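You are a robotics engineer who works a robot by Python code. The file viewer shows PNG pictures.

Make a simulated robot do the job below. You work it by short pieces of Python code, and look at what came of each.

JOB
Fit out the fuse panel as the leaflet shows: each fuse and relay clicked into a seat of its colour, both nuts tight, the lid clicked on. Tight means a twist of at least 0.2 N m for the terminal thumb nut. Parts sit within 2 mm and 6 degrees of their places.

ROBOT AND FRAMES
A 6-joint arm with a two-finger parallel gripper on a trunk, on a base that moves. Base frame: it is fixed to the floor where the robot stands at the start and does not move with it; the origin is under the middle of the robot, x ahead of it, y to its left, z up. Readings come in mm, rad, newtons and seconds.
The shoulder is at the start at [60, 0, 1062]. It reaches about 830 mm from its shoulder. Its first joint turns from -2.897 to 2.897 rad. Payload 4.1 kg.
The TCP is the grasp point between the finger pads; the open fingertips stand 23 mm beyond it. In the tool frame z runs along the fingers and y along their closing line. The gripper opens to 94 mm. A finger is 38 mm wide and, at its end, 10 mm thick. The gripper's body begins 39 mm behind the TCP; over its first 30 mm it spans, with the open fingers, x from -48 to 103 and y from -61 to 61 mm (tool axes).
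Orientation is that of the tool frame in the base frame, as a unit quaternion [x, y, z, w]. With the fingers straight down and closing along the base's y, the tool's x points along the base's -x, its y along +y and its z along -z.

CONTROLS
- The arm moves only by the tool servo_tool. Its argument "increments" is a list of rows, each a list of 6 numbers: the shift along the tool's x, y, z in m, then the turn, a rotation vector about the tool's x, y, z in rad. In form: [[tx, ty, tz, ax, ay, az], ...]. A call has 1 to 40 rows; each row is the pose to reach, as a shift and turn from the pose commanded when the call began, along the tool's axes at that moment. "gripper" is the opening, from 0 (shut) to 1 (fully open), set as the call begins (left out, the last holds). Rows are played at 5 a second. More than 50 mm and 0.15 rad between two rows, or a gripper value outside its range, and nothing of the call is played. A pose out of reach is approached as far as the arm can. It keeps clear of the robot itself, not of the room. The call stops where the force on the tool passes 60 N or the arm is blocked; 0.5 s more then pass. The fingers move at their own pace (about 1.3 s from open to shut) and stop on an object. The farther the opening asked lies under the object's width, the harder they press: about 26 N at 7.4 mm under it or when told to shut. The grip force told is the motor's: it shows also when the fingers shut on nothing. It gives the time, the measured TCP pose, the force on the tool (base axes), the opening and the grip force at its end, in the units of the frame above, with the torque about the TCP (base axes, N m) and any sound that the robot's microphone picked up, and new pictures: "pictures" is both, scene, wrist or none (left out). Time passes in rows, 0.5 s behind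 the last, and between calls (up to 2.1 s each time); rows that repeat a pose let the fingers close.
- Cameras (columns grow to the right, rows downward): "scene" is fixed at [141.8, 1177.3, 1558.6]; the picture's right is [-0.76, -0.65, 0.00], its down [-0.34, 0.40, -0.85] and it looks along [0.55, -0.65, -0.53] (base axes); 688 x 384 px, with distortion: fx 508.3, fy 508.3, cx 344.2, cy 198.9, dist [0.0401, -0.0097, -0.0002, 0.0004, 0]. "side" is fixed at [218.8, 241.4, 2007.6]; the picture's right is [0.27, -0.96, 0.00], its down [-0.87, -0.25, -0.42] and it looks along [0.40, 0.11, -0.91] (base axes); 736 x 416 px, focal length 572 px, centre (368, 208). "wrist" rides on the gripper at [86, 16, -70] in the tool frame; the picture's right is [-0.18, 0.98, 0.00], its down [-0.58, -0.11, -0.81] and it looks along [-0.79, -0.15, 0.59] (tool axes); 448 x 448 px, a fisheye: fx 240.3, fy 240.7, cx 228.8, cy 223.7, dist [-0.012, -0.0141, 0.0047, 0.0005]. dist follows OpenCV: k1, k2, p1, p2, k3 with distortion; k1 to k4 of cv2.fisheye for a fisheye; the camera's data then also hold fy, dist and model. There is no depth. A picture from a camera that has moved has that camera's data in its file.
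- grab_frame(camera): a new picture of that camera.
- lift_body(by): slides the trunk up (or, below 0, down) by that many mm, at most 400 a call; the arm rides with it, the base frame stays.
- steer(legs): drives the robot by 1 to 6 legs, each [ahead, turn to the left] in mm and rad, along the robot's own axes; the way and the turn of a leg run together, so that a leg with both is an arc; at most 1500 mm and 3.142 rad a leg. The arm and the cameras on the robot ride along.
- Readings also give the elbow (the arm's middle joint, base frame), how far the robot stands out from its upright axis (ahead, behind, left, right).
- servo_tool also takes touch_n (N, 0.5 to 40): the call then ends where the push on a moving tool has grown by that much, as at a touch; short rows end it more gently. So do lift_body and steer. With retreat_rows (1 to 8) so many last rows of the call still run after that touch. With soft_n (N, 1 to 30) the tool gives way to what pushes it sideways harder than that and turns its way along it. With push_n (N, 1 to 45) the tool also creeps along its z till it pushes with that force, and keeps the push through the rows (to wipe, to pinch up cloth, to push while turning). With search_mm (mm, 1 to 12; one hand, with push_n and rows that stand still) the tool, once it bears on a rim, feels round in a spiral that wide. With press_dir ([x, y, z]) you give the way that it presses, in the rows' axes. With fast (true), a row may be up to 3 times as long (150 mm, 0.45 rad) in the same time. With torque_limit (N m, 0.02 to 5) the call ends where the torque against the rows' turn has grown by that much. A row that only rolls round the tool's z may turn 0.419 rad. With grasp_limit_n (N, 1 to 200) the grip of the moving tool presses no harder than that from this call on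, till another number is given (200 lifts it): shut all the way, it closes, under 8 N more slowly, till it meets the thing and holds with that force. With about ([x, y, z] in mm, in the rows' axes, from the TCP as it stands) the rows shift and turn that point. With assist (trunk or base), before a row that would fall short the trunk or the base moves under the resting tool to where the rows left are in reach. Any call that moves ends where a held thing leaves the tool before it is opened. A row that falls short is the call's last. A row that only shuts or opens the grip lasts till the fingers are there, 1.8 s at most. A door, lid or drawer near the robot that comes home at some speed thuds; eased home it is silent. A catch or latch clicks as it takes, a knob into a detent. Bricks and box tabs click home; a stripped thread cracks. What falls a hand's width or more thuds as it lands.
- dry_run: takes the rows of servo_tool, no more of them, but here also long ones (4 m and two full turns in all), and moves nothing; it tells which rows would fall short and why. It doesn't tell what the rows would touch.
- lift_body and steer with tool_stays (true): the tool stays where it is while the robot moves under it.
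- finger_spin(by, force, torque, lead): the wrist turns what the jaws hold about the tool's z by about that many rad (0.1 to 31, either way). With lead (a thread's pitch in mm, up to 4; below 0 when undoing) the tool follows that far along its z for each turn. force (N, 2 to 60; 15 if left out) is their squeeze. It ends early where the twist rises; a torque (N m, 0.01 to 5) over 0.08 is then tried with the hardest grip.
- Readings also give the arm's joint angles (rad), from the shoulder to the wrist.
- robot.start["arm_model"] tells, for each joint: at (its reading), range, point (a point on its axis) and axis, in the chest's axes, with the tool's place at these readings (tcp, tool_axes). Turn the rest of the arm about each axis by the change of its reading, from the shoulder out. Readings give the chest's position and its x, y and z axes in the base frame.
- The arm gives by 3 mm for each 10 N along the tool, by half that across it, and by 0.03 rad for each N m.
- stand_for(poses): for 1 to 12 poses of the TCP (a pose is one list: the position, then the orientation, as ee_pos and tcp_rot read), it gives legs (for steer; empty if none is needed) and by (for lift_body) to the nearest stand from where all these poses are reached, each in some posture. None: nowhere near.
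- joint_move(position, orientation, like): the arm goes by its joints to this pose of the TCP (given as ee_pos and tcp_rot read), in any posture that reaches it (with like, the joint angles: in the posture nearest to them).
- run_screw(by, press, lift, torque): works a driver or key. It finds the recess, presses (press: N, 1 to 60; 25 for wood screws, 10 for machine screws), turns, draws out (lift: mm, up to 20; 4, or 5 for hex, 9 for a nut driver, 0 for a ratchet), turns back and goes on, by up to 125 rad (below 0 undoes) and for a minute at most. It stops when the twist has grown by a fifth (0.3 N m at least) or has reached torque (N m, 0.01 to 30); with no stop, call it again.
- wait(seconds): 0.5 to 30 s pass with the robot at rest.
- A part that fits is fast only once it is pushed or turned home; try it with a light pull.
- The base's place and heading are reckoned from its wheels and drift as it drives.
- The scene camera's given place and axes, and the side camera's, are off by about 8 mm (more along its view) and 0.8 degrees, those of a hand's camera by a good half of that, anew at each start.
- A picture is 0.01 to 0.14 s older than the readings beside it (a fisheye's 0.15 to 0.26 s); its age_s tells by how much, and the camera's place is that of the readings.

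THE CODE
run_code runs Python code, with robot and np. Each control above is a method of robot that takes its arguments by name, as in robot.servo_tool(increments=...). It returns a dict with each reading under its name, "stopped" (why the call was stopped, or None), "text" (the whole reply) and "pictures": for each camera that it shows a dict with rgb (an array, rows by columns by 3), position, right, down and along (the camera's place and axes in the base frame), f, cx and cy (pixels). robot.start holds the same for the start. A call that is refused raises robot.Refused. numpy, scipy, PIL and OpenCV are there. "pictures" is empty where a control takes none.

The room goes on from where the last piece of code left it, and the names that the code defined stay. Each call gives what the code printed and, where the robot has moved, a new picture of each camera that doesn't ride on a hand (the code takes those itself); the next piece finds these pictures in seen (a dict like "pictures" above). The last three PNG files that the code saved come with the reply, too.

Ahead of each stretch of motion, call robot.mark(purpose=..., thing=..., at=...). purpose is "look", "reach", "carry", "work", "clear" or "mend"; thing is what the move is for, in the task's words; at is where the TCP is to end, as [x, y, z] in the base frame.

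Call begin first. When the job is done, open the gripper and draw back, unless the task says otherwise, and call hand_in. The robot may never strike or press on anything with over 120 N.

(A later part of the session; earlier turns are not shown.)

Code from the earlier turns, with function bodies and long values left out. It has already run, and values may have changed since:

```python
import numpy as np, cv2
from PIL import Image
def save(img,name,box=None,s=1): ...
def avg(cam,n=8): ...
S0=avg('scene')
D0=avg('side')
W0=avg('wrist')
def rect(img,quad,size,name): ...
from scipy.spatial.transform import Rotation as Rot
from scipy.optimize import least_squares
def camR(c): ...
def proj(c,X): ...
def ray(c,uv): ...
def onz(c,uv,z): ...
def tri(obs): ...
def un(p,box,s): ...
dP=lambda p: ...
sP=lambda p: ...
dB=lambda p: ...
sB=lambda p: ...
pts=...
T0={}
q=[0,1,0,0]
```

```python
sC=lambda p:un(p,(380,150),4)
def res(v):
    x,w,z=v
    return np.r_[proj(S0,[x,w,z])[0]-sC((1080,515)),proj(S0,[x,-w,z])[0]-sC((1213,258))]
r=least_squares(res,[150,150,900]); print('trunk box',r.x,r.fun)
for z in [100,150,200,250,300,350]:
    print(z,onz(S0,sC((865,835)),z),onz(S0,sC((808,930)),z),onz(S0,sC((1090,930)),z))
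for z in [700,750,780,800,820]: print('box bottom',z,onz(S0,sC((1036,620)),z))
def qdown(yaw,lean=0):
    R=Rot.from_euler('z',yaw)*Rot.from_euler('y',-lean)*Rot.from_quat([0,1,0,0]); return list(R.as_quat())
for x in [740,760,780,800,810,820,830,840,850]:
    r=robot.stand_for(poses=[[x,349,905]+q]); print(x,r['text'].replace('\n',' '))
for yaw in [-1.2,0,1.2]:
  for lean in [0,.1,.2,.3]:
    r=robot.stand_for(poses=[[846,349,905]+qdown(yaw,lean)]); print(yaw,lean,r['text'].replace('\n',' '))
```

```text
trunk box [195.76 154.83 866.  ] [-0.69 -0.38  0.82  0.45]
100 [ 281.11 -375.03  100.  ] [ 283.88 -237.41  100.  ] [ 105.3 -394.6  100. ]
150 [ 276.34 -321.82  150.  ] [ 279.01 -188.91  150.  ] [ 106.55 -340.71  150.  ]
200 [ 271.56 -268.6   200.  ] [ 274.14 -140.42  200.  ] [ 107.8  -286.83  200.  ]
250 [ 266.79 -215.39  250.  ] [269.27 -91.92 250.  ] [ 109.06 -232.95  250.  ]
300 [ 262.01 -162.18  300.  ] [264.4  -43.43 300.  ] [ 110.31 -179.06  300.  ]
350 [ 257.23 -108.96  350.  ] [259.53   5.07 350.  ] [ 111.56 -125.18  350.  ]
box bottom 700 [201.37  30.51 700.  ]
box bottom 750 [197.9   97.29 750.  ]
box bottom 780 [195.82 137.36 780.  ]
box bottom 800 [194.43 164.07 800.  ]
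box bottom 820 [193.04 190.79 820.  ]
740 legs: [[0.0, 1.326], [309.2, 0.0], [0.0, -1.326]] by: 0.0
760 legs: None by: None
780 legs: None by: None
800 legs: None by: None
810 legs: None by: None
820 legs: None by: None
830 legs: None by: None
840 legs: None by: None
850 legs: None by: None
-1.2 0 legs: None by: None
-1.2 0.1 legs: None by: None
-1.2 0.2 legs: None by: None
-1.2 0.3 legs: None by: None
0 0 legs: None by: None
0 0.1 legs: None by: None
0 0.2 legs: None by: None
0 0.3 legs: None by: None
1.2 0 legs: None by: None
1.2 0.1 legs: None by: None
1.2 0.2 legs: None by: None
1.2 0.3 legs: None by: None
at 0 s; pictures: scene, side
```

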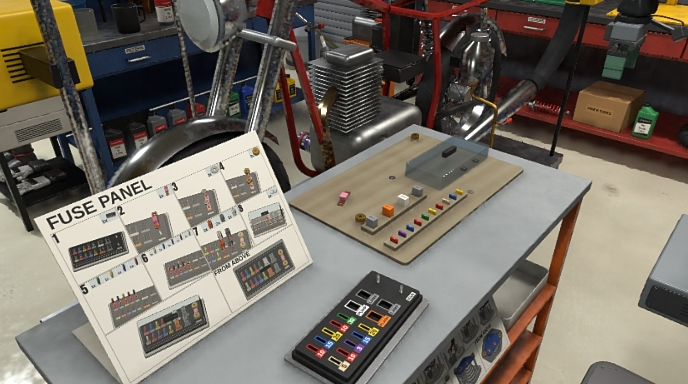

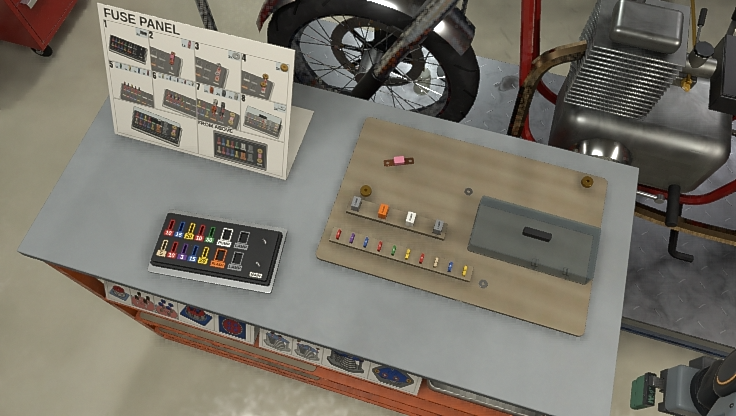

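```python
def onx(c,uv,x):
    d=ray(c,uv); t=(x-c['position'][0])/d[:,0]; return (c['position']+d*t[:,None]).squeeze()
for p in [(845,130),(838,157),(812,185),(702,548),(645,752),(607,885)]:
    print(p,[onx(S0,sC(p),x) for x in (412,420,430)])
wC=lambda p:un(p,(180,0),4)
for p in [(118,198),(120,188),(166,72),(190,68),(450,46),(450,70),(450,95),(450,160)]:
    print(p,[onx(W0,wC(p),x) for x in (410,420,430)], onz(W0,wC(p),0))
print(onz(W0,wC((118,198)),877), onz(W0,wC((450,160)),877))
save(D0['rgb'],'a.png',(0,240,300,416),4)
save(W0['rgb'],'b.png',(200,0,400,80),7)
for uv in [(622,318),(736,352)]:
    print([onz(D0,uv,z) for z in (100,200,300)])
for uv in [(50,172),(218,122)]:
    print([onz(W0,uv,z) for z in (100,200,300)])
```

```text
(845, 130) [array([ 412.  , -144.9 ,  880.92]), array([ 420.  , -184.05,  860.85]), array([ 430.  , -232.98,  835.77])]
(838, 157) [array([ 412.  , -147.86,  858.8 ]), array([ 420.  , -187.09,  838.08]), array([ 430.  , -236.14,  812.18])]
(812, 185) [array([412.  , -98.06, 859.93]), array([ 420.  , -135.83,  839.25]), array([ 430.  , -183.03,  813.39])]
(702, 548) [array([412.  , -81.75, 558.48]), array([ 420.  , -119.02,  528.87]), array([ 430.  , -165.62,  491.85])]
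(645, 752) [array([412.  , -83.02, 348.5 ]), array([ 420.  , -120.34,  312.67]), array([ 430.  , -166.98,  267.89])]
(607, 885) [array([412.  , -79.83, 198.13]), array([ 420.  , -117.05,  157.85]), array([ 430.  , -163.58,  107.5 ])]
(118, 198) [array([ 410.  , -173.71,  794.71]), array([ 420.  , -179.78,  741.8 ]), array([ 430.  , -185.84,  688.9 ])] [ 560.22 -264.83    0.  ]
(120, 188) [array([ 410.  , -174.75,  766.59]), array([ 420.  , -180.93,  710.57]), array([ 430.  , -187.12,  654.54])] [ 546.84 -259.33    0.  ]
(166, 72) [array([ 410.  , -179.06, -178.75]), array([ 420.  , -185.72, -339.58]), array([ 430.  , -192.38, -500.41])] [ 398.89 -171.66    0.  ]
(190, 68) [array([ 410.  , -146.08, -177.55]), array([ 420.  , -149.08, -338.24]), array([ 430.  , -152.08, -498.94])] [ 398.95 -142.76    0.  ]
(450, 46) [array([ 410.  ,  207.77, -157.16]), array([ 420.  ,  244.  , -315.59]), array([ 430.  ,  280.23, -474.02])] [400.08 171.83   0.  ]
(450, 70) [array([410.  , 107.5 , 268.33]), array([420.  , 132.61, 157.07]), array([430.  , 157.72,  45.81])] [434.12 168.06   0.  ]
(450, 95) [array([410.  ,  51.61, 505.93]), array([420.  ,  70.53, 421.02]), array([430.  ,  89.44, 336.1 ])] [469.58 164.3    0.  ]
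(450, 160) [array([410.  , -16.93, 798.62]), array([420.  ,  -5.61, 746.15]), array([430.  ,   5.7 , 693.68])] [562.21 155.3    0.  ]
[ 394.44 -164.28  877.  ] [395.06 -33.83 877.  ]
[array([ 898.69, -455.81,  100.  ]), array([ 863.05, -419.26,  200.  ]), array([ 827.41, -382.71,  300.  ])]
[array([ 886.96, -827.51,  100.  ]), array([ 851.93, -771.47,  200.  ]), array([ 816.9 , -715.44,  300.  ])]
[array([  976.4 , -1645.42,   100.  ]), array([  920.38, -1515.17,   200.  ]), array([  864.35, -1384.92,   300.  ])]
[array([ 959.41, -299.47,  100.  ]), array([ 904.83, -284.07,  200.  ]), array([ 850.25, -268.67,  300.  ])]
at 0 s; pictures: a.png, b.png
```

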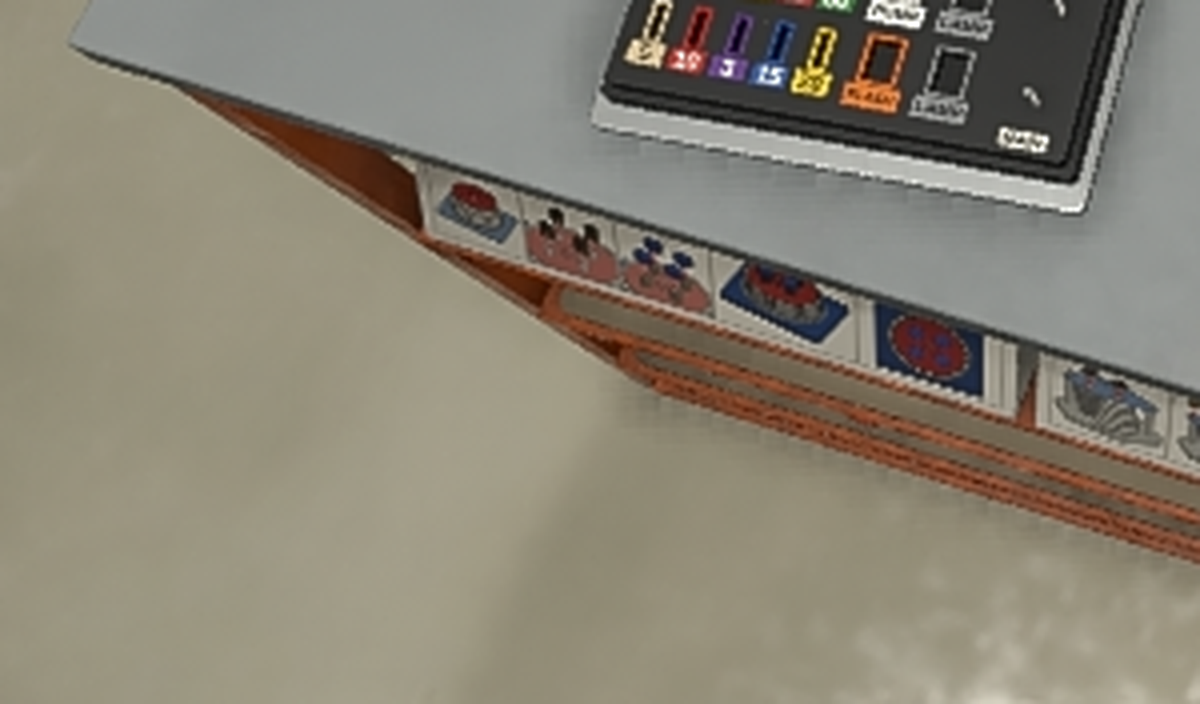

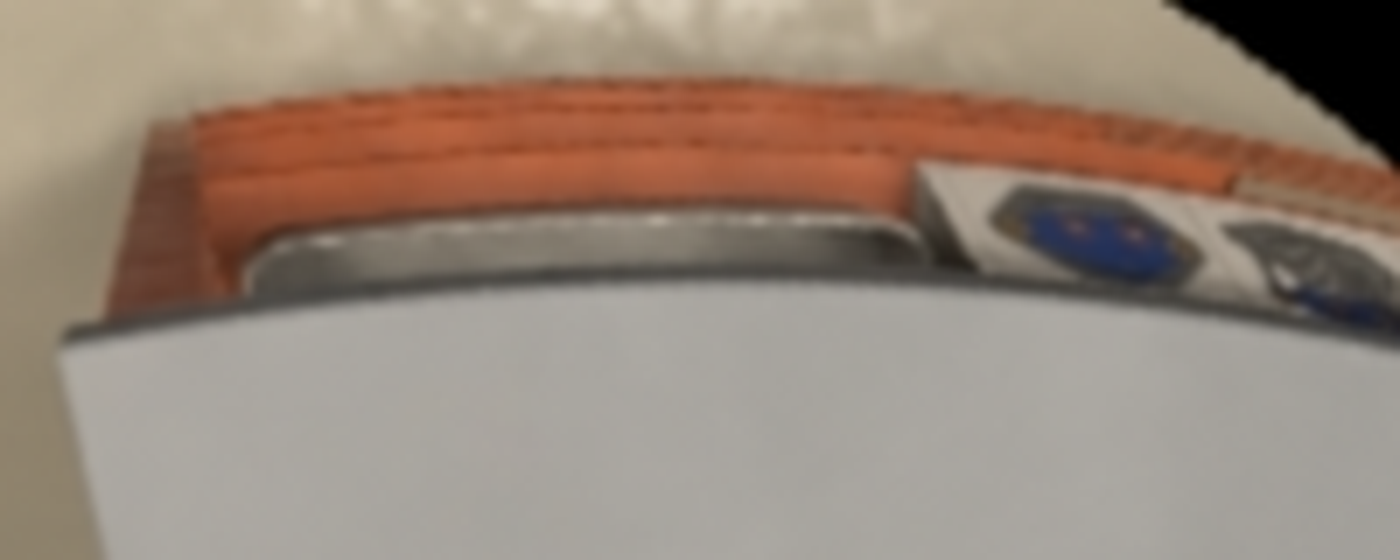

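```python
save(W0['rgb'],'a.png',(330,110,448,230),11)
save(W0['rgb'],'b.png',(230,110,350,255),9)
save(D0['rgb'],'c.png',(320,180,500,300),8)
```

```text
at 0 s; pictures: a.png, b.png, c.png
```

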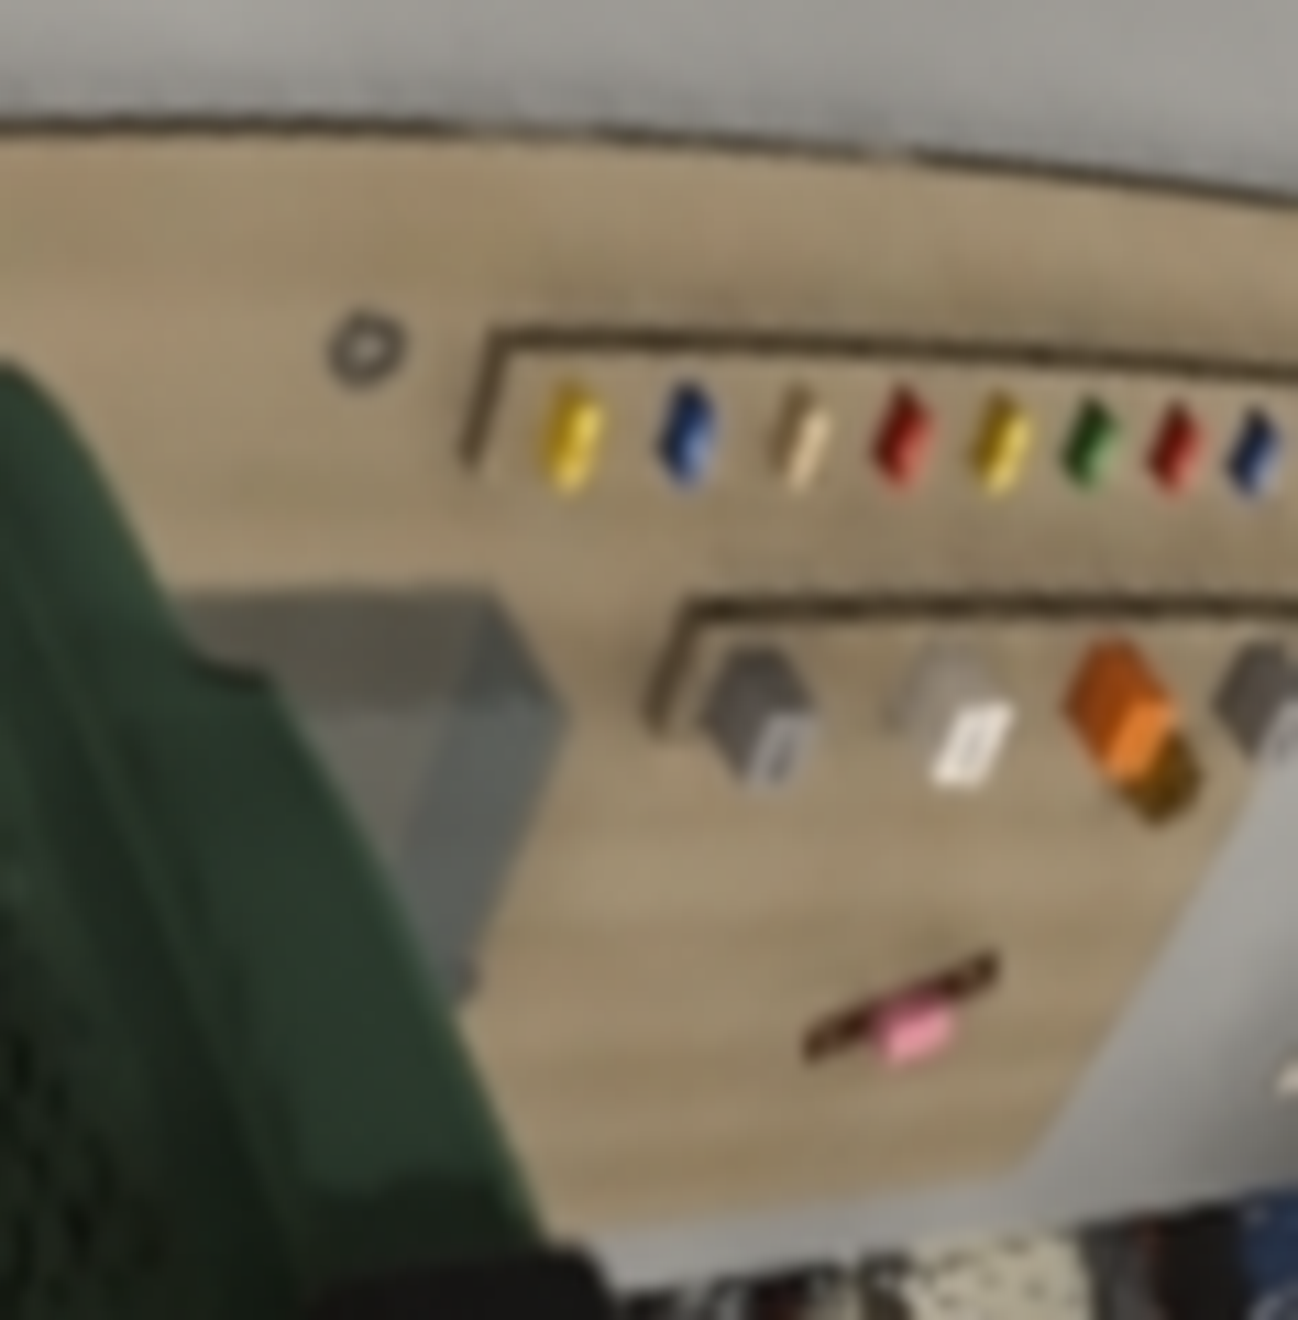

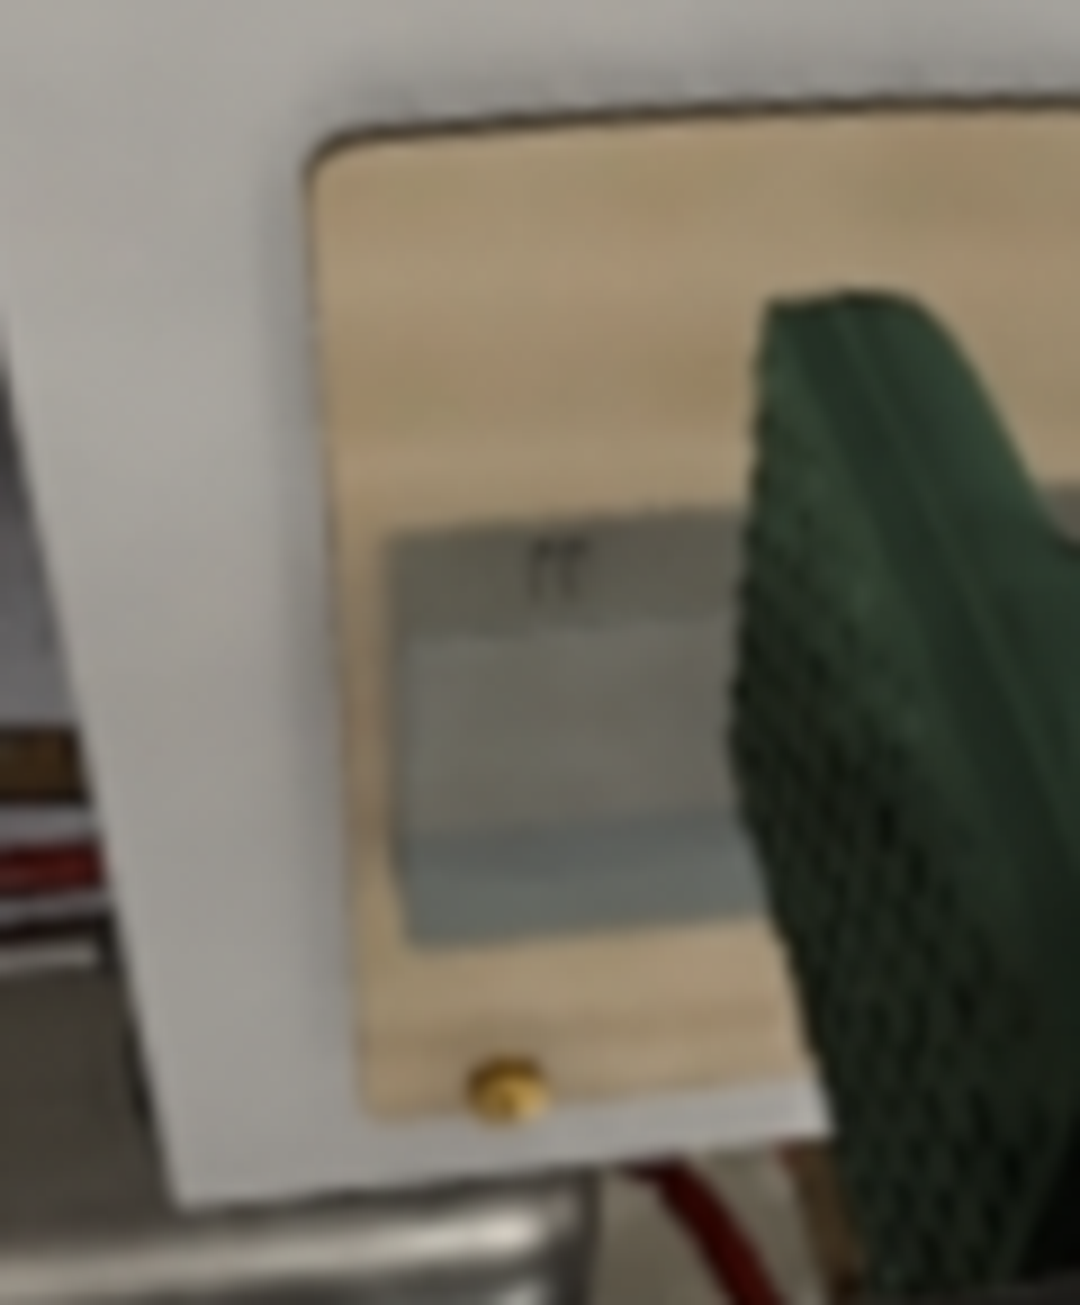

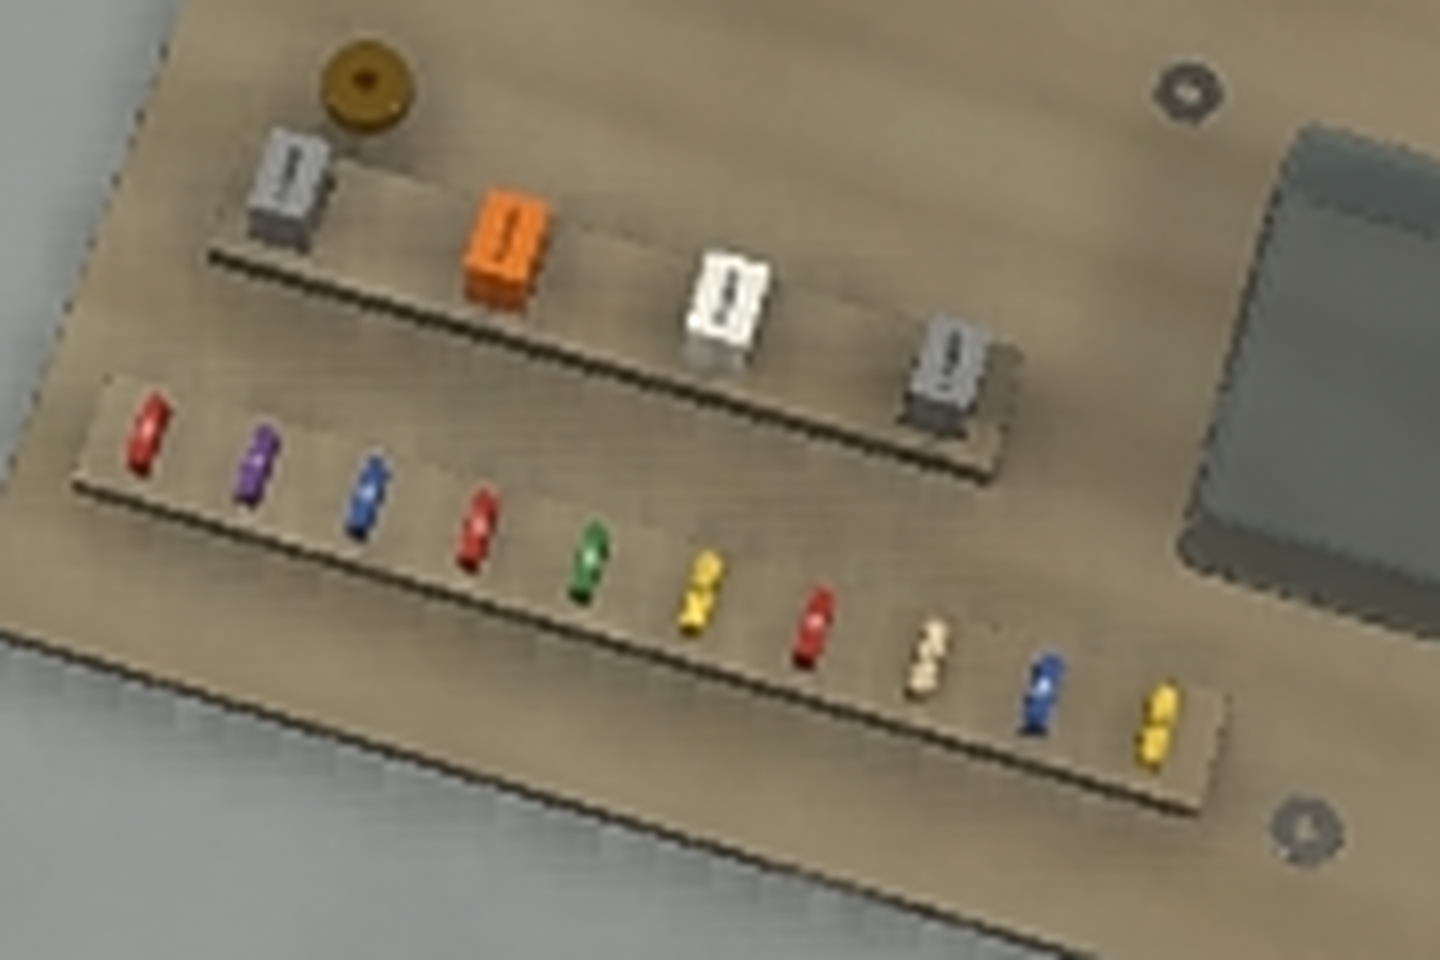

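```python
wA=lambda p:un(p,(330,110),11); wB=lambda p:un(p,(230,110),9)
OB={k:{'side':a,'scene':b} for k,(a,b) in pts.items()}
for k in ['leafTL','leafTR','leafBR','boardc3','boardc','boardc2']: OB.pop(k)
OB['wash2']['wrist']=wA((366,349)); OB['F9']['wrist']=wA((584,447)); OB['r4']['wrist']=wA((780,752)); OB['r3']['wrist']=wA((972,744)); OB['r2']['wrist']=wA((1143,738))
OB['main']['wrist']=wA((920,1038)); OB['nut2']['wrist']=wB((512,1098)); OB['tablec']['wrist']=wB((178,1207))
OB['tablef']={'scene':sC((846,128)),'wrist':wC((116,200))}
OB['tableL']={'side':np.array([18.,252.])}; OB.pop('tableL')
T0['tablef']=np.array([400,-160,877.])
def adj(c,d):
    c2=dict(c); R=camR(c)@Rot.from_rotvec(d[3:]).as_matrix().T
    c2['position']=c['position']+d[:3]; c2['right'],c2['down'],c2['along']=R; return c2
C0={'side':D0,'scene':S0,'wrist':W0}
names=list(OB)
def res(v):
    cs={k:adj(C0[k],v[6*i:6*i+6]) for i,k in enumerate(C0)}
    X=dict(zip(names,v[18:].reshape(-1,3))); r=[]
    for n in names:
        for k,uv in OB[n].items(): r+=list((proj(cs[k],X[n])[0]-uv)/0.35)
    for i,s in enumerate([1,1,.55]):
        r+=list(v[6*i:6*i+3]/(6*s)); r+=list(v[6*i+3:6*i+6]/(np.radians(.55)*s))
    for grp in (['b10','b15','b20','b10b','b30','f5','f10','f3','f15','f20'],['wash1','wash2'],['nut1','nut2'],['r1','r2','r3','r4'],['F0','F9'],['tablec','tablef']):
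        z=np.array([X[n][2] for n in grp]); r+=list((z-z.mean())/.3)
    return np.array(r)
v0=np.r_[np.zeros(18),np.concatenate([T0[n] for n in names])]
r=least_squares(res,v0,x_scale='jac'); print(r.cost,len(r.fun))
print(r.x[:18].reshape(3,6)*[1,1,1,57.3,57.3,57.3])
T1=dict(zip(names,r.x[18:].reshape(-1,3)))
cov=np.linalg.inv(r.jac.T@r.jac); sd=np.sqrt(np.diag(cov))[18:].reshape(-1,3)
for i,n in enumerate(names): print(n,T1[n],sd[i])
Dc=adj(D0,r.x[:6]); Sc=adj(S0,r.x[6:12]); Wc=adj(W0,r.x[12:18]); dD=r.x[:6].copy(); dS=r.x[6:12].copy()
zt=T1['tablef'][2]
print([onz(Dc,uv,zt) for uv in [(19,252),(300,333),(560,405)]]); print([onz(Sc,uv,zt) for uv in [(591,183),(500,282),(410,380)]])
print('leg foot',onz(Wc,wC((166,72)),0),onz(Wc,wC((450,46)),0))
for z in (150,200,250): print(z,onz(Sc,sC((865,835)),z),onz(Sc,sC((808,930)),z),onz(Sc,sC((1090,930)),z))
```

```text
11.74120287824915 188
[[-0.36  3.95 -1.4  -0.13  0.17 -0.1 ]
 [-5.46 -1.64  2.24  0.08  0.47 -0.28]
 [ 1.76 -0.7  -0.26  0.28 -0.07 -0.2 ]]
b10 [549.36 763.81 906.81] [4.13 4.1  4.36]
b15 [551.34 742.26 906.75] [4.1  4.04 4.35]
b20 [553.88 720.18 906.83] [4.07 3.99 4.35]
b10b [555.89 698.29 906.85] [4.04 3.93 4.35]
b30 [557.98 676.39 906.83] [4.01 3.88 4.35]
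f5 [504.69 759.39 906.85] [4.   4.06 4.35]
f10 [506.53 737.91 906.81] [3.96 4.01 4.35]
f3 [508.56 716.   906.89] [3.93 3.95 4.35]
f15 [510.64 693.84 906.92] [3.91 3.89 4.35]
f20 [512.73 672.13 906.89] [3.88 3.84 4.34]
pump [561.5  644.56 906.56] [3.96 3.8  4.37]
lampb [564.67 608.62 906.22] [3.91 3.72 4.35]
flash [515.71 640.13 907.24] [3.83 3.76 4.35]
lampf [518.9  604.52 906.89] [3.79 3.68 4.33]
studb_top [565.61 564.17 923.99] [3.82 3.6  4.26]
studb_bot [565.75 562.53 904.23] [3.85 3.62 4.34]
studf_top [515.29 558.91 924.2 ] [3.69 3.56 4.24]
studf_bot [515.93 556.92 904.44] [3.72 3.57 4.33]
main [835.93 347.4  894.  ] [4.64 3.67 4.56]
mh1 [826.84 371.26 883.47] [4.64 3.67 4.58]
wash1 [805.72 182.61 883.96] [4.53 3.6  4.42]
wash2 [609.47 111.41 884.05] [3.77 3.33 4.4 ]
nut1 [741.78 398.06 896.84] [4.27 3.53 4.48]
nut2 [894.62 -61.44 896.8 ] [5.04 4.08 4.5 ]
r1 [702.55 406.72 915.52] [4.08 3.49 4.26]
r2 [700.29 346.79 915.58] [4.04 3.45 4.26]
r3 [699.4  286.95 915.56] [4.02 3.41 4.26]
r4 [697.78 227.54 915.5 ] [4.   3.39 4.26]
F0 [627.24 424.04 903.51] [3.87 3.42 4.26]
F9 [620.5  154.93 903.62] [3.77 3.31 4.26]
handle [724.74  32.73 936.75] [4.2  3.64 4.5 ]
tablec [ 973.91 -174.98  872.05] [5.74 4.61 4.88]
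tablef [ 398.05 -164.69  871.97] [3.45 3.66 4.88]
[array([ 414.68, 1061.9 ,  871.97]), array([414.18, 439.08, 871.97]), array([419.02, -75.76, 871.97])]
[array([ 395.5 , -156.  ,  871.97]), array([400.75, 370.96, 871.97]), array([405.22, 687.54, 871.97])]
leg foot [ 402.11 -166.3     0.  ] [404.61 177.48   0.  ]
150 [ 252.09 -320.93  150.  ] [ 255.42 -188.3   150.  ] [  82.29 -340.45  150.  ]
200 [ 247.99 -267.89  200.  ] [ 251.2  -139.97  200.  ] [  84.21 -286.72  200.  ]
250 [ 243.89 -214.85  250.  ] [246.98 -91.63 250.  ] [  86.12 -232.99  250.  ]
at 0 s; pictures: none, as the robot has not moved
```

```python
R0=Rot.from_quat([0,1,0,0]).as_matrix()
def Rtool(yaw=0,lean=0,leandir=0):
    # yaw about world z; lean tips the fingers toward horizontal direction leandir
    ax=np.array([np.sin(leandir),-np.cos(leandir),0])
    return Rot.from_rotvec(ax*lean).as_matrix()@Rot.from_euler('z',yaw).as_matrix()@R0
class St: pass
st=St(); st.p=np.array(robot.start['ee_pos'],float); st.R=R0.copy(); st.last=robot.start
def row(p,R,p0=None,Rr=None):
    p0=st.p if p0 is None else p0; Rr=st.R if Rr is None else Rr
    return list(Rr.T@(np.asarray(p,float)-p0)/1000)+list(Rot.from_matrix(Rr.T@R).as_rotvec())
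for d in [600,615,625,635,645,655]:
    r=robot.dry_run(increments=[row([500,-137,1100],R0),row([60+d*np.cos(.7),-d*np.sin(.7),906],Rtool(-.7))]); print(d,r['text'])
print(r.keys())
```

```text
600 every row is in reach
615 every row is in reach
625 every row is in reach
635 every row is in reach
645 every row is in reach
655 every row is in reach
dict_keys(['stopped', 'text', 'every row is in reach', 'pictures'])
at 0 s; pictures: scene, side
```

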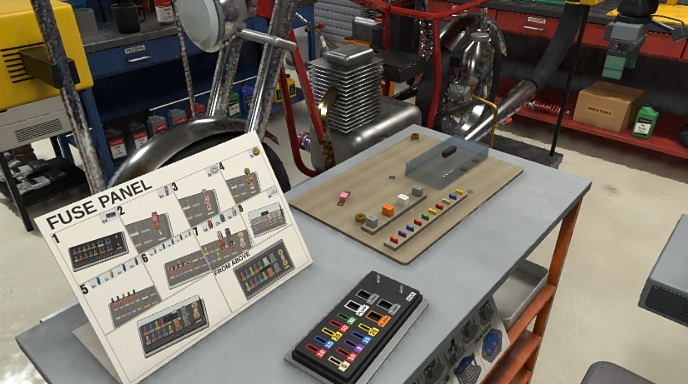

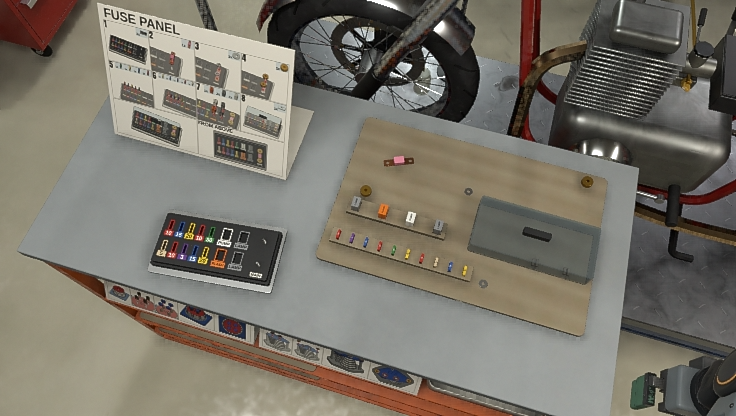

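```python
for d in [660,665,675,690,710]:
    r=robot.dry_run(increments=[row([500,-137,1100],R0),row([60+d*np.cos(.7),-d*np.sin(.7),906],Rtool(-.7))]); print(d,r['text'])
def montage(items,name,cols=None):
    ims=[]
    for img,box,s in items:
        im=Image.fromarray(np.clip(np.asarray(img),0,255).astype(np.uint8)).crop(box); ims.append(im.resize((int(im.width*s),int(im.height*s)),Image.BICUBIC))
    cols=cols or len(ims); w=max(i.width for i in ims); h=max(i.height for i in ims); rows=-(-len(ims)//cols)
    M=Image.new('RGB',(w*cols,h*rows))
    for i,im in enumerate(ims): M.paste(im,((i%cols)*w,(i//cols)*h))
    M.save(name)
def around(c,X,h): 
    u,v=np.round(proj(c,X)[0]).astype(int); return (u-h,v-h,u+h,v+h)
it=[]
for c in (Sc,Dc):
    for n in ['nut1','nut2','wash1','main']:
        it.append((c['rgb'],around(c,T1[n],16),11))
montage(it,'a.png',4)
montage([(Sc['rgb'],(400,130,495,195),8),(Dc['rgb'],(460,190,610,290),5)],'b.png',2)
```

```text
660 would fall short: row 2 (row 2: the arm is stretched; short by 9.0 mm and 0.017 rad; no clear posture reaches the last pose from here; it does with the base 100.0 mm ahead and 0.0 to the left; it does with the tool turned by [0.052, -0.524, 0.0] rad about the base axes; with assist the robot looks for a place from which the rows are in reach)
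665 would fall short: row 2 (row 2: the arm is stretched; short by 17.0 mm and 0.035 rad; no clear posture reaches the last pose from here; it does with the base 100.0 mm ahead and 0.0 to the left; it does with the tool turned by [0.052, -0.524, 0.0] rad about the base axes; with assist the robot looks for a place from which the rows are in reach)
675 would fall short: row 2 (row 2: the arm is stretched; short by 32.0 mm and 0.052 rad; no clear posture reaches the last pose from here; it does with the base 100.0 mm ahead and 0.0 to the left; it does with the tool turned by [-0.332, -0.401, 0.0] rad about the base axes; with assist the robot looks for a place from which the rows are in reach)
690 would fall short: row 2 (row 2: the arm is stretched; short by 54.0 mm and 0.105 rad; no clear posture reaches the last pose from here; it does with the base 200.0 mm ahead and 0.0 to the left; it does with the tool turned by [-0.332, -0.401, 0.0] rad about the base axes; with assist the robot looks for a place from which the rows are in reach)
710 would fall short: row 2 (row 2: the arm is stretched; short by 82.0 mm and 0.14 rad; no clear posture reaches the last pose from here; it does with the base 200.0 mm ahead and 0.0 to the left; with assist the robot looks for a place from which the rows are in reach)
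at 0 s; pictures: scene, side, a.png, b.png
```

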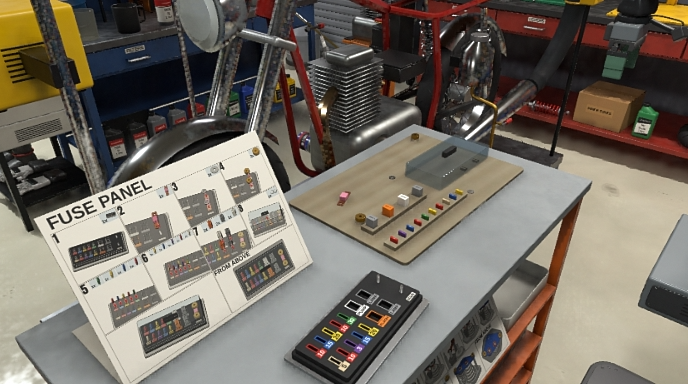

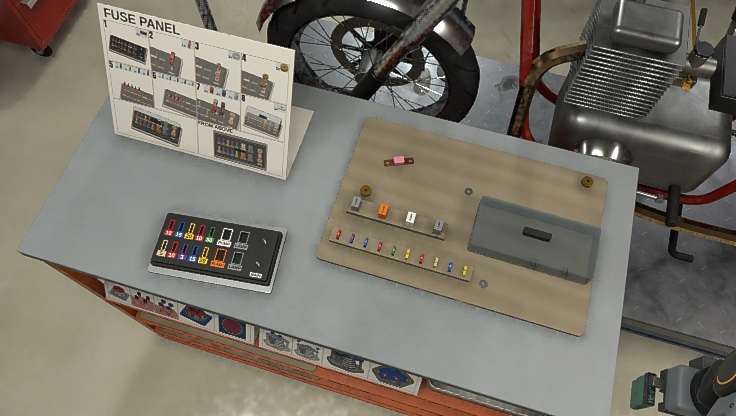

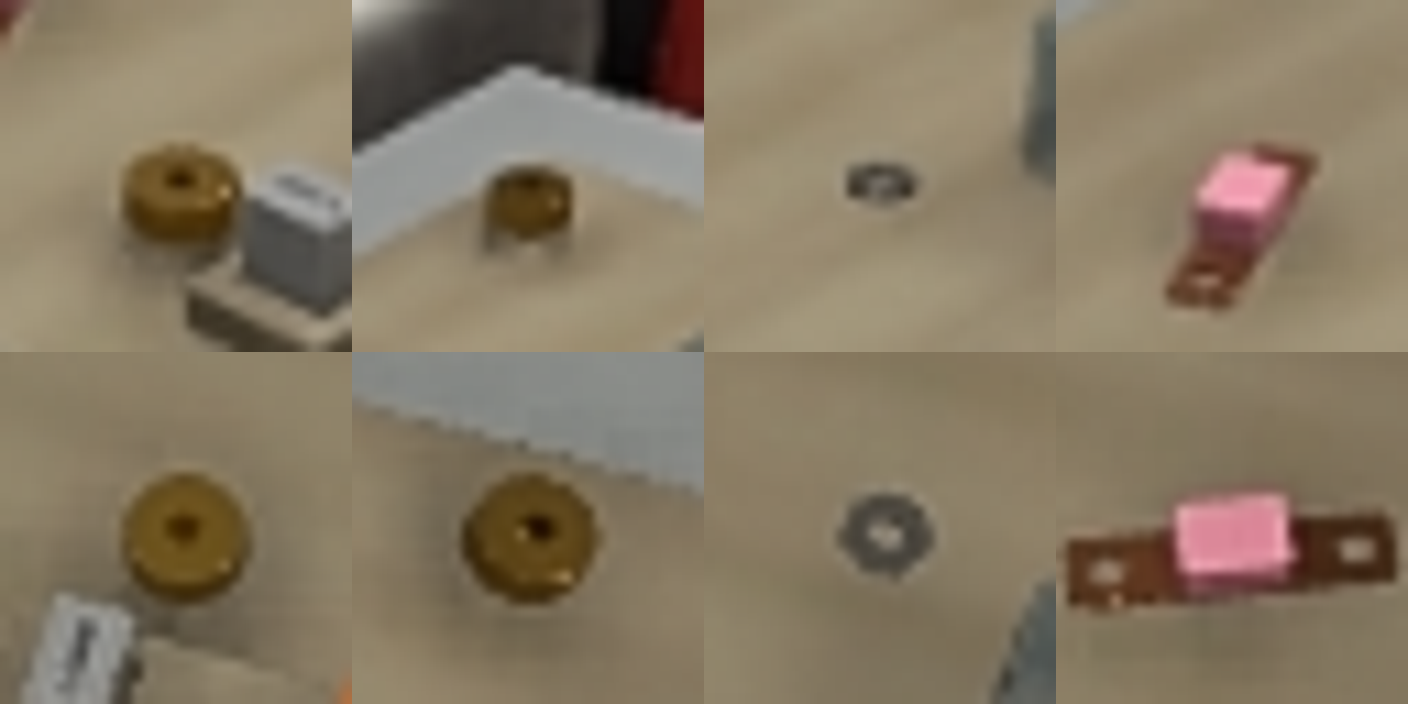

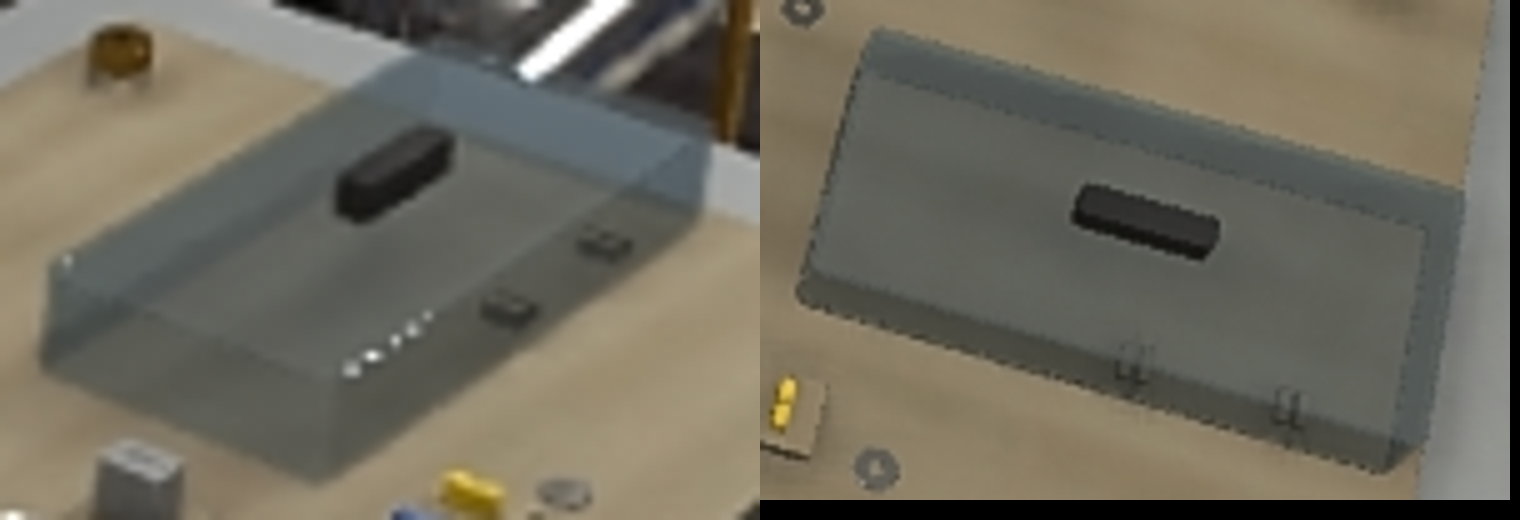

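```python
AM=robot.start['arm_model']
JA=np.array(AM['axis'],float); JP=np.array(AM['point'],float); J0=np.array(AM['at']); JR=np.array(AM['range'])
def fk(q):
    R=np.eye(3); t=np.zeros(3)
    for i in range(7):
        if not JA[i].any(): continue
        Ri=Rot.from_rotvec(JA[i]/np.linalg.norm(JA[i])*(q[i]-J0[i])).as_matrix(); ti=JP[i]-Ri@JP[i]
        t=R@ti+t; R=R@Ri
    return R@np.array(AM['tcp'])+t, R@np.array(AM['tool_axes']).T
def ik(p,R,chest,q0):
    idx=[0,1,3,4,5,6]
    def f(v):
        q=np.zeros(7); q[idx]=v; a,b=fk(q)
        return np.r_[a+chest-p,200*Rot.from_matrix(b.T@R).as_rotvec()]
    r=least_squares(f,np.array(q0)[idx]); q=np.zeros(7); q[idx]=r.x; return q,np.abs(r.fun).max()
def Rt(yaw=0,pitch=0):
    # fingers down, yaw about the vertical; pitch>0 tips the fingertips toward tool +x (closing line stays level)
    return Rot.from_euler('z',yaw).as_matrix()@R0@Rot.from_euler('y',pitch).as_matrix()
chest=np.array([130,0,1062.6])
for yawd in (160,165,170,-160,-165,-170,-175):
    q=J0.copy()
    for s in np.linspace(0,1,15):
        R=Rt(np.radians(yawd)*s,np.radians(26)*s)
        p=np.array([536,-137,1203])*(1-s)+s*(np.array([895,-61,893])-R@[-12,0,16])
        q,e=ik(p,R,chest,q)
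    print(yawd,q,round(e,1),p,R[:,2])
```

```text
160 [ 0.06  1.21  0.    0.67 -0.17  0.83 -2.76] 0.0 [898.54 -62.29 912.64] [ 0.41 -0.15 -0.9 ]
165 [ 0.07  1.2   0.    0.69 -0.12  0.81 -2.88] 0.0 [898.64 -61.98 912.64] [ 0.42 -0.11 -0.9 ]
170 [ 0.08  1.19  0.    0.7  -0.06  0.8  -3.01] 0.0 [898.71 -61.65 912.64] [ 0.43 -0.08 -0.9 ]
-160 [0.13 1.25 0.   0.6  0.26 0.91 2.54] 0.0 [898.54 -59.71 912.64] [ 0.41  0.15 -0.9 ]
-165 [0.13 1.22 0.   0.64 0.22 0.86 2.65] 0.0 [898.64 -60.02 912.64] [ 0.42  0.11 -0.9 ]
-170 [0.12 1.21 0.   0.67 0.17 0.83 2.76] 0.0 [898.71 -60.35 912.64] [ 0.43  0.08 -0.9 ]
-175 [0.11 1.2  0.   0.69 0.12 0.81 2.89] 0.0 [898.76 -60.67 912.64] [ 0.44  0.04 -0.9 ]
at 0 s; pictures: none, as the robot has not moved
```

```python
from scipy.spatial.transform import Slerp
import pickle
LOG=[]; VIEWS=[]
def mR(r): return Rot.from_quat(r['tcp_rot']).as_matrix()
def brief(r):
    skip=('elbow','trunk travel','stands out','chest axes','chest position','tcp_rot')
    print(' | '.join(l for l in r['text'].split('\n') if not l.startswith(skip)))
def err(r):
    return np.array(r['ee_pos'])-st.p, np.degrees(Rot.from_matrix(mR(r)@st.R.T).as_rotvec())
def sync(r,rot=False):
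    st.p=np.array(r['ee_pos'],float)
    if rot: st.R=mR(r)
def path(wps,v=42,w=0.135,blend=25,ease=True):
    # wps: list of (p,R); rounded corners, eased ends; returns list of (p,R)
    P=[st.p]+[np.asarray(a,float) for a,b in wps]; Rs=[st.R]
    for a,b in wps: Rs.append(Rs[-1] if b is None else b)
    T=[0]
    for i in range(1,len(P)):
        T.append(T[-1]+max(np.linalg.norm(P[i]-P[i-1])/v,Rot.from_matrix(Rs[i-1].T@Rs[i]).magnitude()/w,1e-3))
    T=np.array(T); P=np.array(P); sl=Slerp(T,Rot.from_matrix(Rs))
    L=T[-1]; a=min(1.5,L/1.0) if ease else 0
    n=max(1,int(np.ceil(L+a))); ts=np.arange(1,n+1)/n*(L+a)
    def s(t):
        if a==0: return t
        if t<a: return t*t/(2*a)
        if t>L: return L-(L+a-t)**2/(2*a)
        return t-a/2
    out=[]
    for t in ts:
        u=min(max(s(t),0),L); h=min(blend/v,u,L-u)
        us=np.linspace(u-h,u+h,9)
        out.append((np.mean([[np.interp(x,T,P[:,k]) for k in range(3)] for x in us],0),sl(u).as_matrix()))
    return out
def play(poses,g=None,hold=0,quiet=False,**kw):
    poses=list(poses)+[poses[-1]]*hold
    if g is not None: kw['gripper']=float(np.clip(g/94.2,0,1))
    while poses:
        ch,poses=poses[:40],poses[40:]
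        r=robot.servo_tool(increments=[row(p,R) for p,R in ch],**kw); kw.pop('gripper',None)
        st.last=r; LOG.append(r)
        if r['stopped']:
            sync(r); st.R=ch[-1][1] if Rot.from_matrix(ch[-1][1].T@mR(r)).magnitude()<0.02 else mR(r); break
        st.p,st.R=np.array(ch[-1][0]),ch[-1][1]
        if 'push_n' in kw or 'soft_n' in kw: sync(r)
    if not quiet: brief(r); print('   err',*err(r))
    return r
def go(wps,g=None,hold=0,v=42,w=0.135,blend=25,ease=True,**kw): return play(path(wps,v,w,blend,ease),g,hold,**kw)
def look(n=10,tag=''):
    ims=[]
    for i in range(n):
        p=robot.grab_frame(camera='wrist')['pictures']['wrist']; ims.append(p['rgb'].astype(np.float32))
    c=dict(p); c['rgb']=np.mean(ims[min(2,n-1):],0); r=st.last
    c['tp']=np.array(r['ee_pos'],float); c['tR']=mR(r); c['cp']=st.p.copy(); c['cR']=st.R.copy(); c['tag']=tag; c['stand']=st.stand; c['gw']=r['grip_width']; c['q']=r['joint angles']
    VIEWS.append(c); print('view',len(VIEWS)-1,tag,'cam in tool',c['tR'].T@(c['position']-c['tp'])); return c
def drive(legs):
    r=robot.steer(legs=legs); st.last=r; LOG.append(r); sync(r,True); st.stand+=1; print(r['text']); return r
st.stand=0
W0.update(tp=st.p.copy(),tR=R0.copy(),cp=st.p.copy(),cR=R0.copy(),tag='start',stand=0,gw=94.2); VIEWS.append(W0)
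robot.mark(purpose='reach',thing='far terminal thumb nut',at=[898,-60,913])
r=drive([[125,0]])
c=look(tag='stand1'); save(c['rgb'],'a.png',None,2)
```

```text
time_s: 1.5
ee_pos: [533.7, -135.8, 1201.2]
tcp_rot: [-0.001, 1.0, 0.0, 0.0]
wrist_force: [0.4, 0.0, -1.0]
torque: [0.0, 0.01, 0.0]
grip_width: 94.2
gripper_force: 0.0
joint angles: [0.375, -0.009, 0.0, 1.674, 0.0, 1.477, -0.375]
elbow: [218.0, -13.5, 1376.7]
trunk travel left (down, up): [-492.0, 98.0]
robot x, y, heading: [126.3, 0.7, 0.002]
stands out: [455.0, 255.0, 276.0, 268.0]
chest position: [127.3, -1.9, 1064.1]
chest axes: [[1.0, 0.001, -0.0005], [-0.001, 1.0, 0.0], [0.0005, 0.0, 1.0]]
view 1 stand1 cam in tool [ 85.67  15.97 -72.  ]
at 1 s; pictures: scene, side, a.png
```

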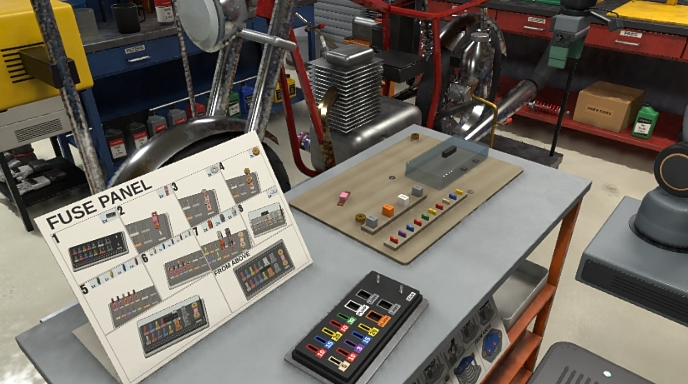

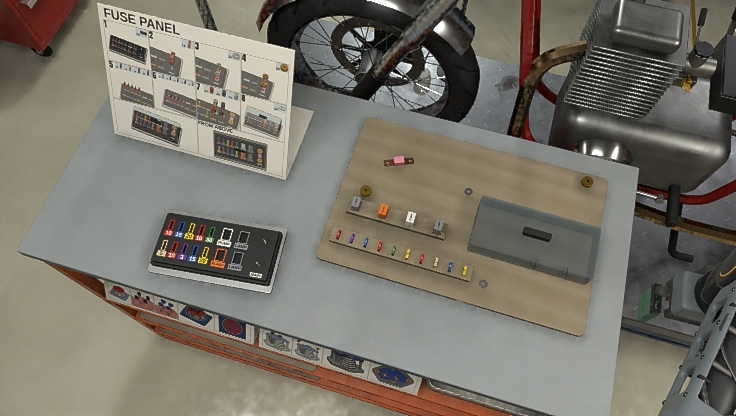

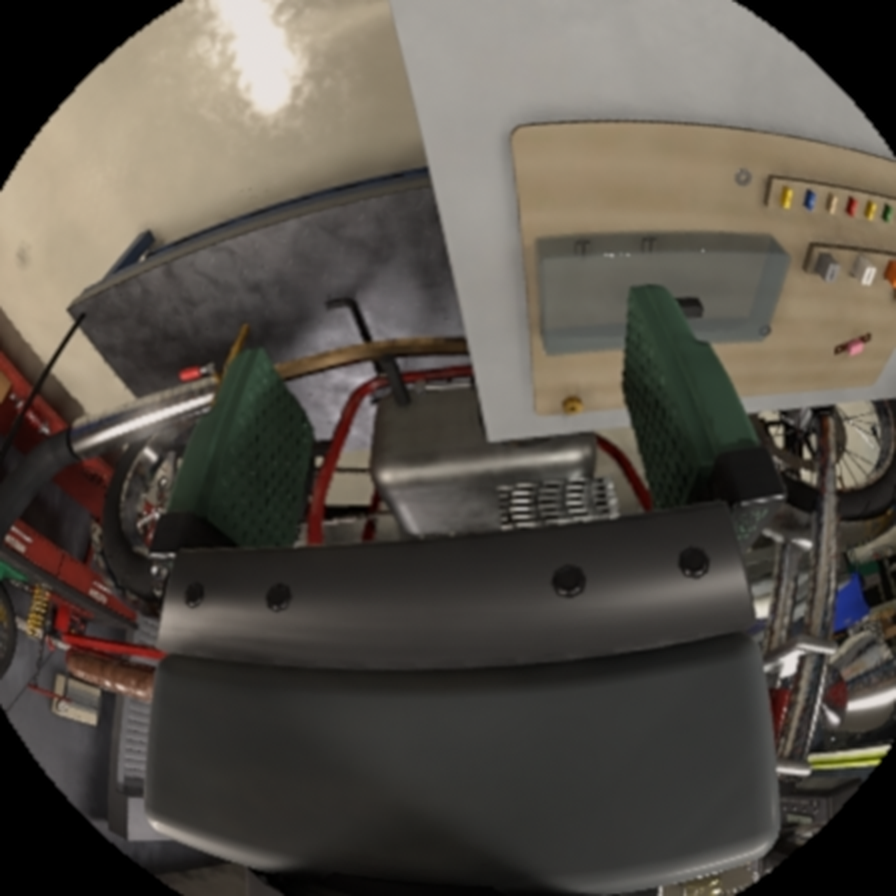

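```python
st.R=Rt(0.002)
Rn2=Rt(np.radians(-168),np.radians(27))
nut2=T1['nut2'].copy()
pg=np.array([nut2[0],nut2[1],893])-Rn2@[-12,0,16]
pre=pg-Rn2[:,2]*60+[0,0,10]
print(pg,pre)
ps=path([(pre,Rn2)])
print(len(ps),robot.dry_run(increments=[row(p,R) for p,R in ps]+[row(pg,Rn2)])['text'])
r=play(ps,g=50)
c=look(tag='pre nut2'); save(c['rgb'],'a.png',None,2)
print(c['position'],st.p,r['ee_pos'],r['tcp_rot'],fk(r['joint angles'])[0]+r['chest position'])
```

```text
[897.97 -60.72 912.7 ] [871.32 -66.39 976.16]
24 every row is in reach
time_s: 6.7 | ee_pos: [870.6, -67.9, 976.5] | wrist_force: [-0.3, 0.3, -0.7] | torque: [-0.01, 0.0, -0.02] | grip_width: 50.5 | gripper_force: 0.1 | joint angles: [0.138, 0.981, 0.0, 0.909, 0.209, 0.815, 2.686] | joints allow a turn about the tool's z of: [0.175, -5.585] | robot x, y, heading: [126.1, 0.7, 0.002]
   err [-0.72 -1.51  0.34] [-0.13 -0.11 -0.11]
view 2 pre nut2 cam in tool [ 88.7   15.92 -69.84]
[ 920.   -73.5 1079.1] [871.32 -66.39 976.16] [870.6, -67.9, 976.5] [0.967, 0.101, 0.233, -0.023] [870.15 -68.22 976.17]
at 7 s; pictures: scene, side, a.png
```

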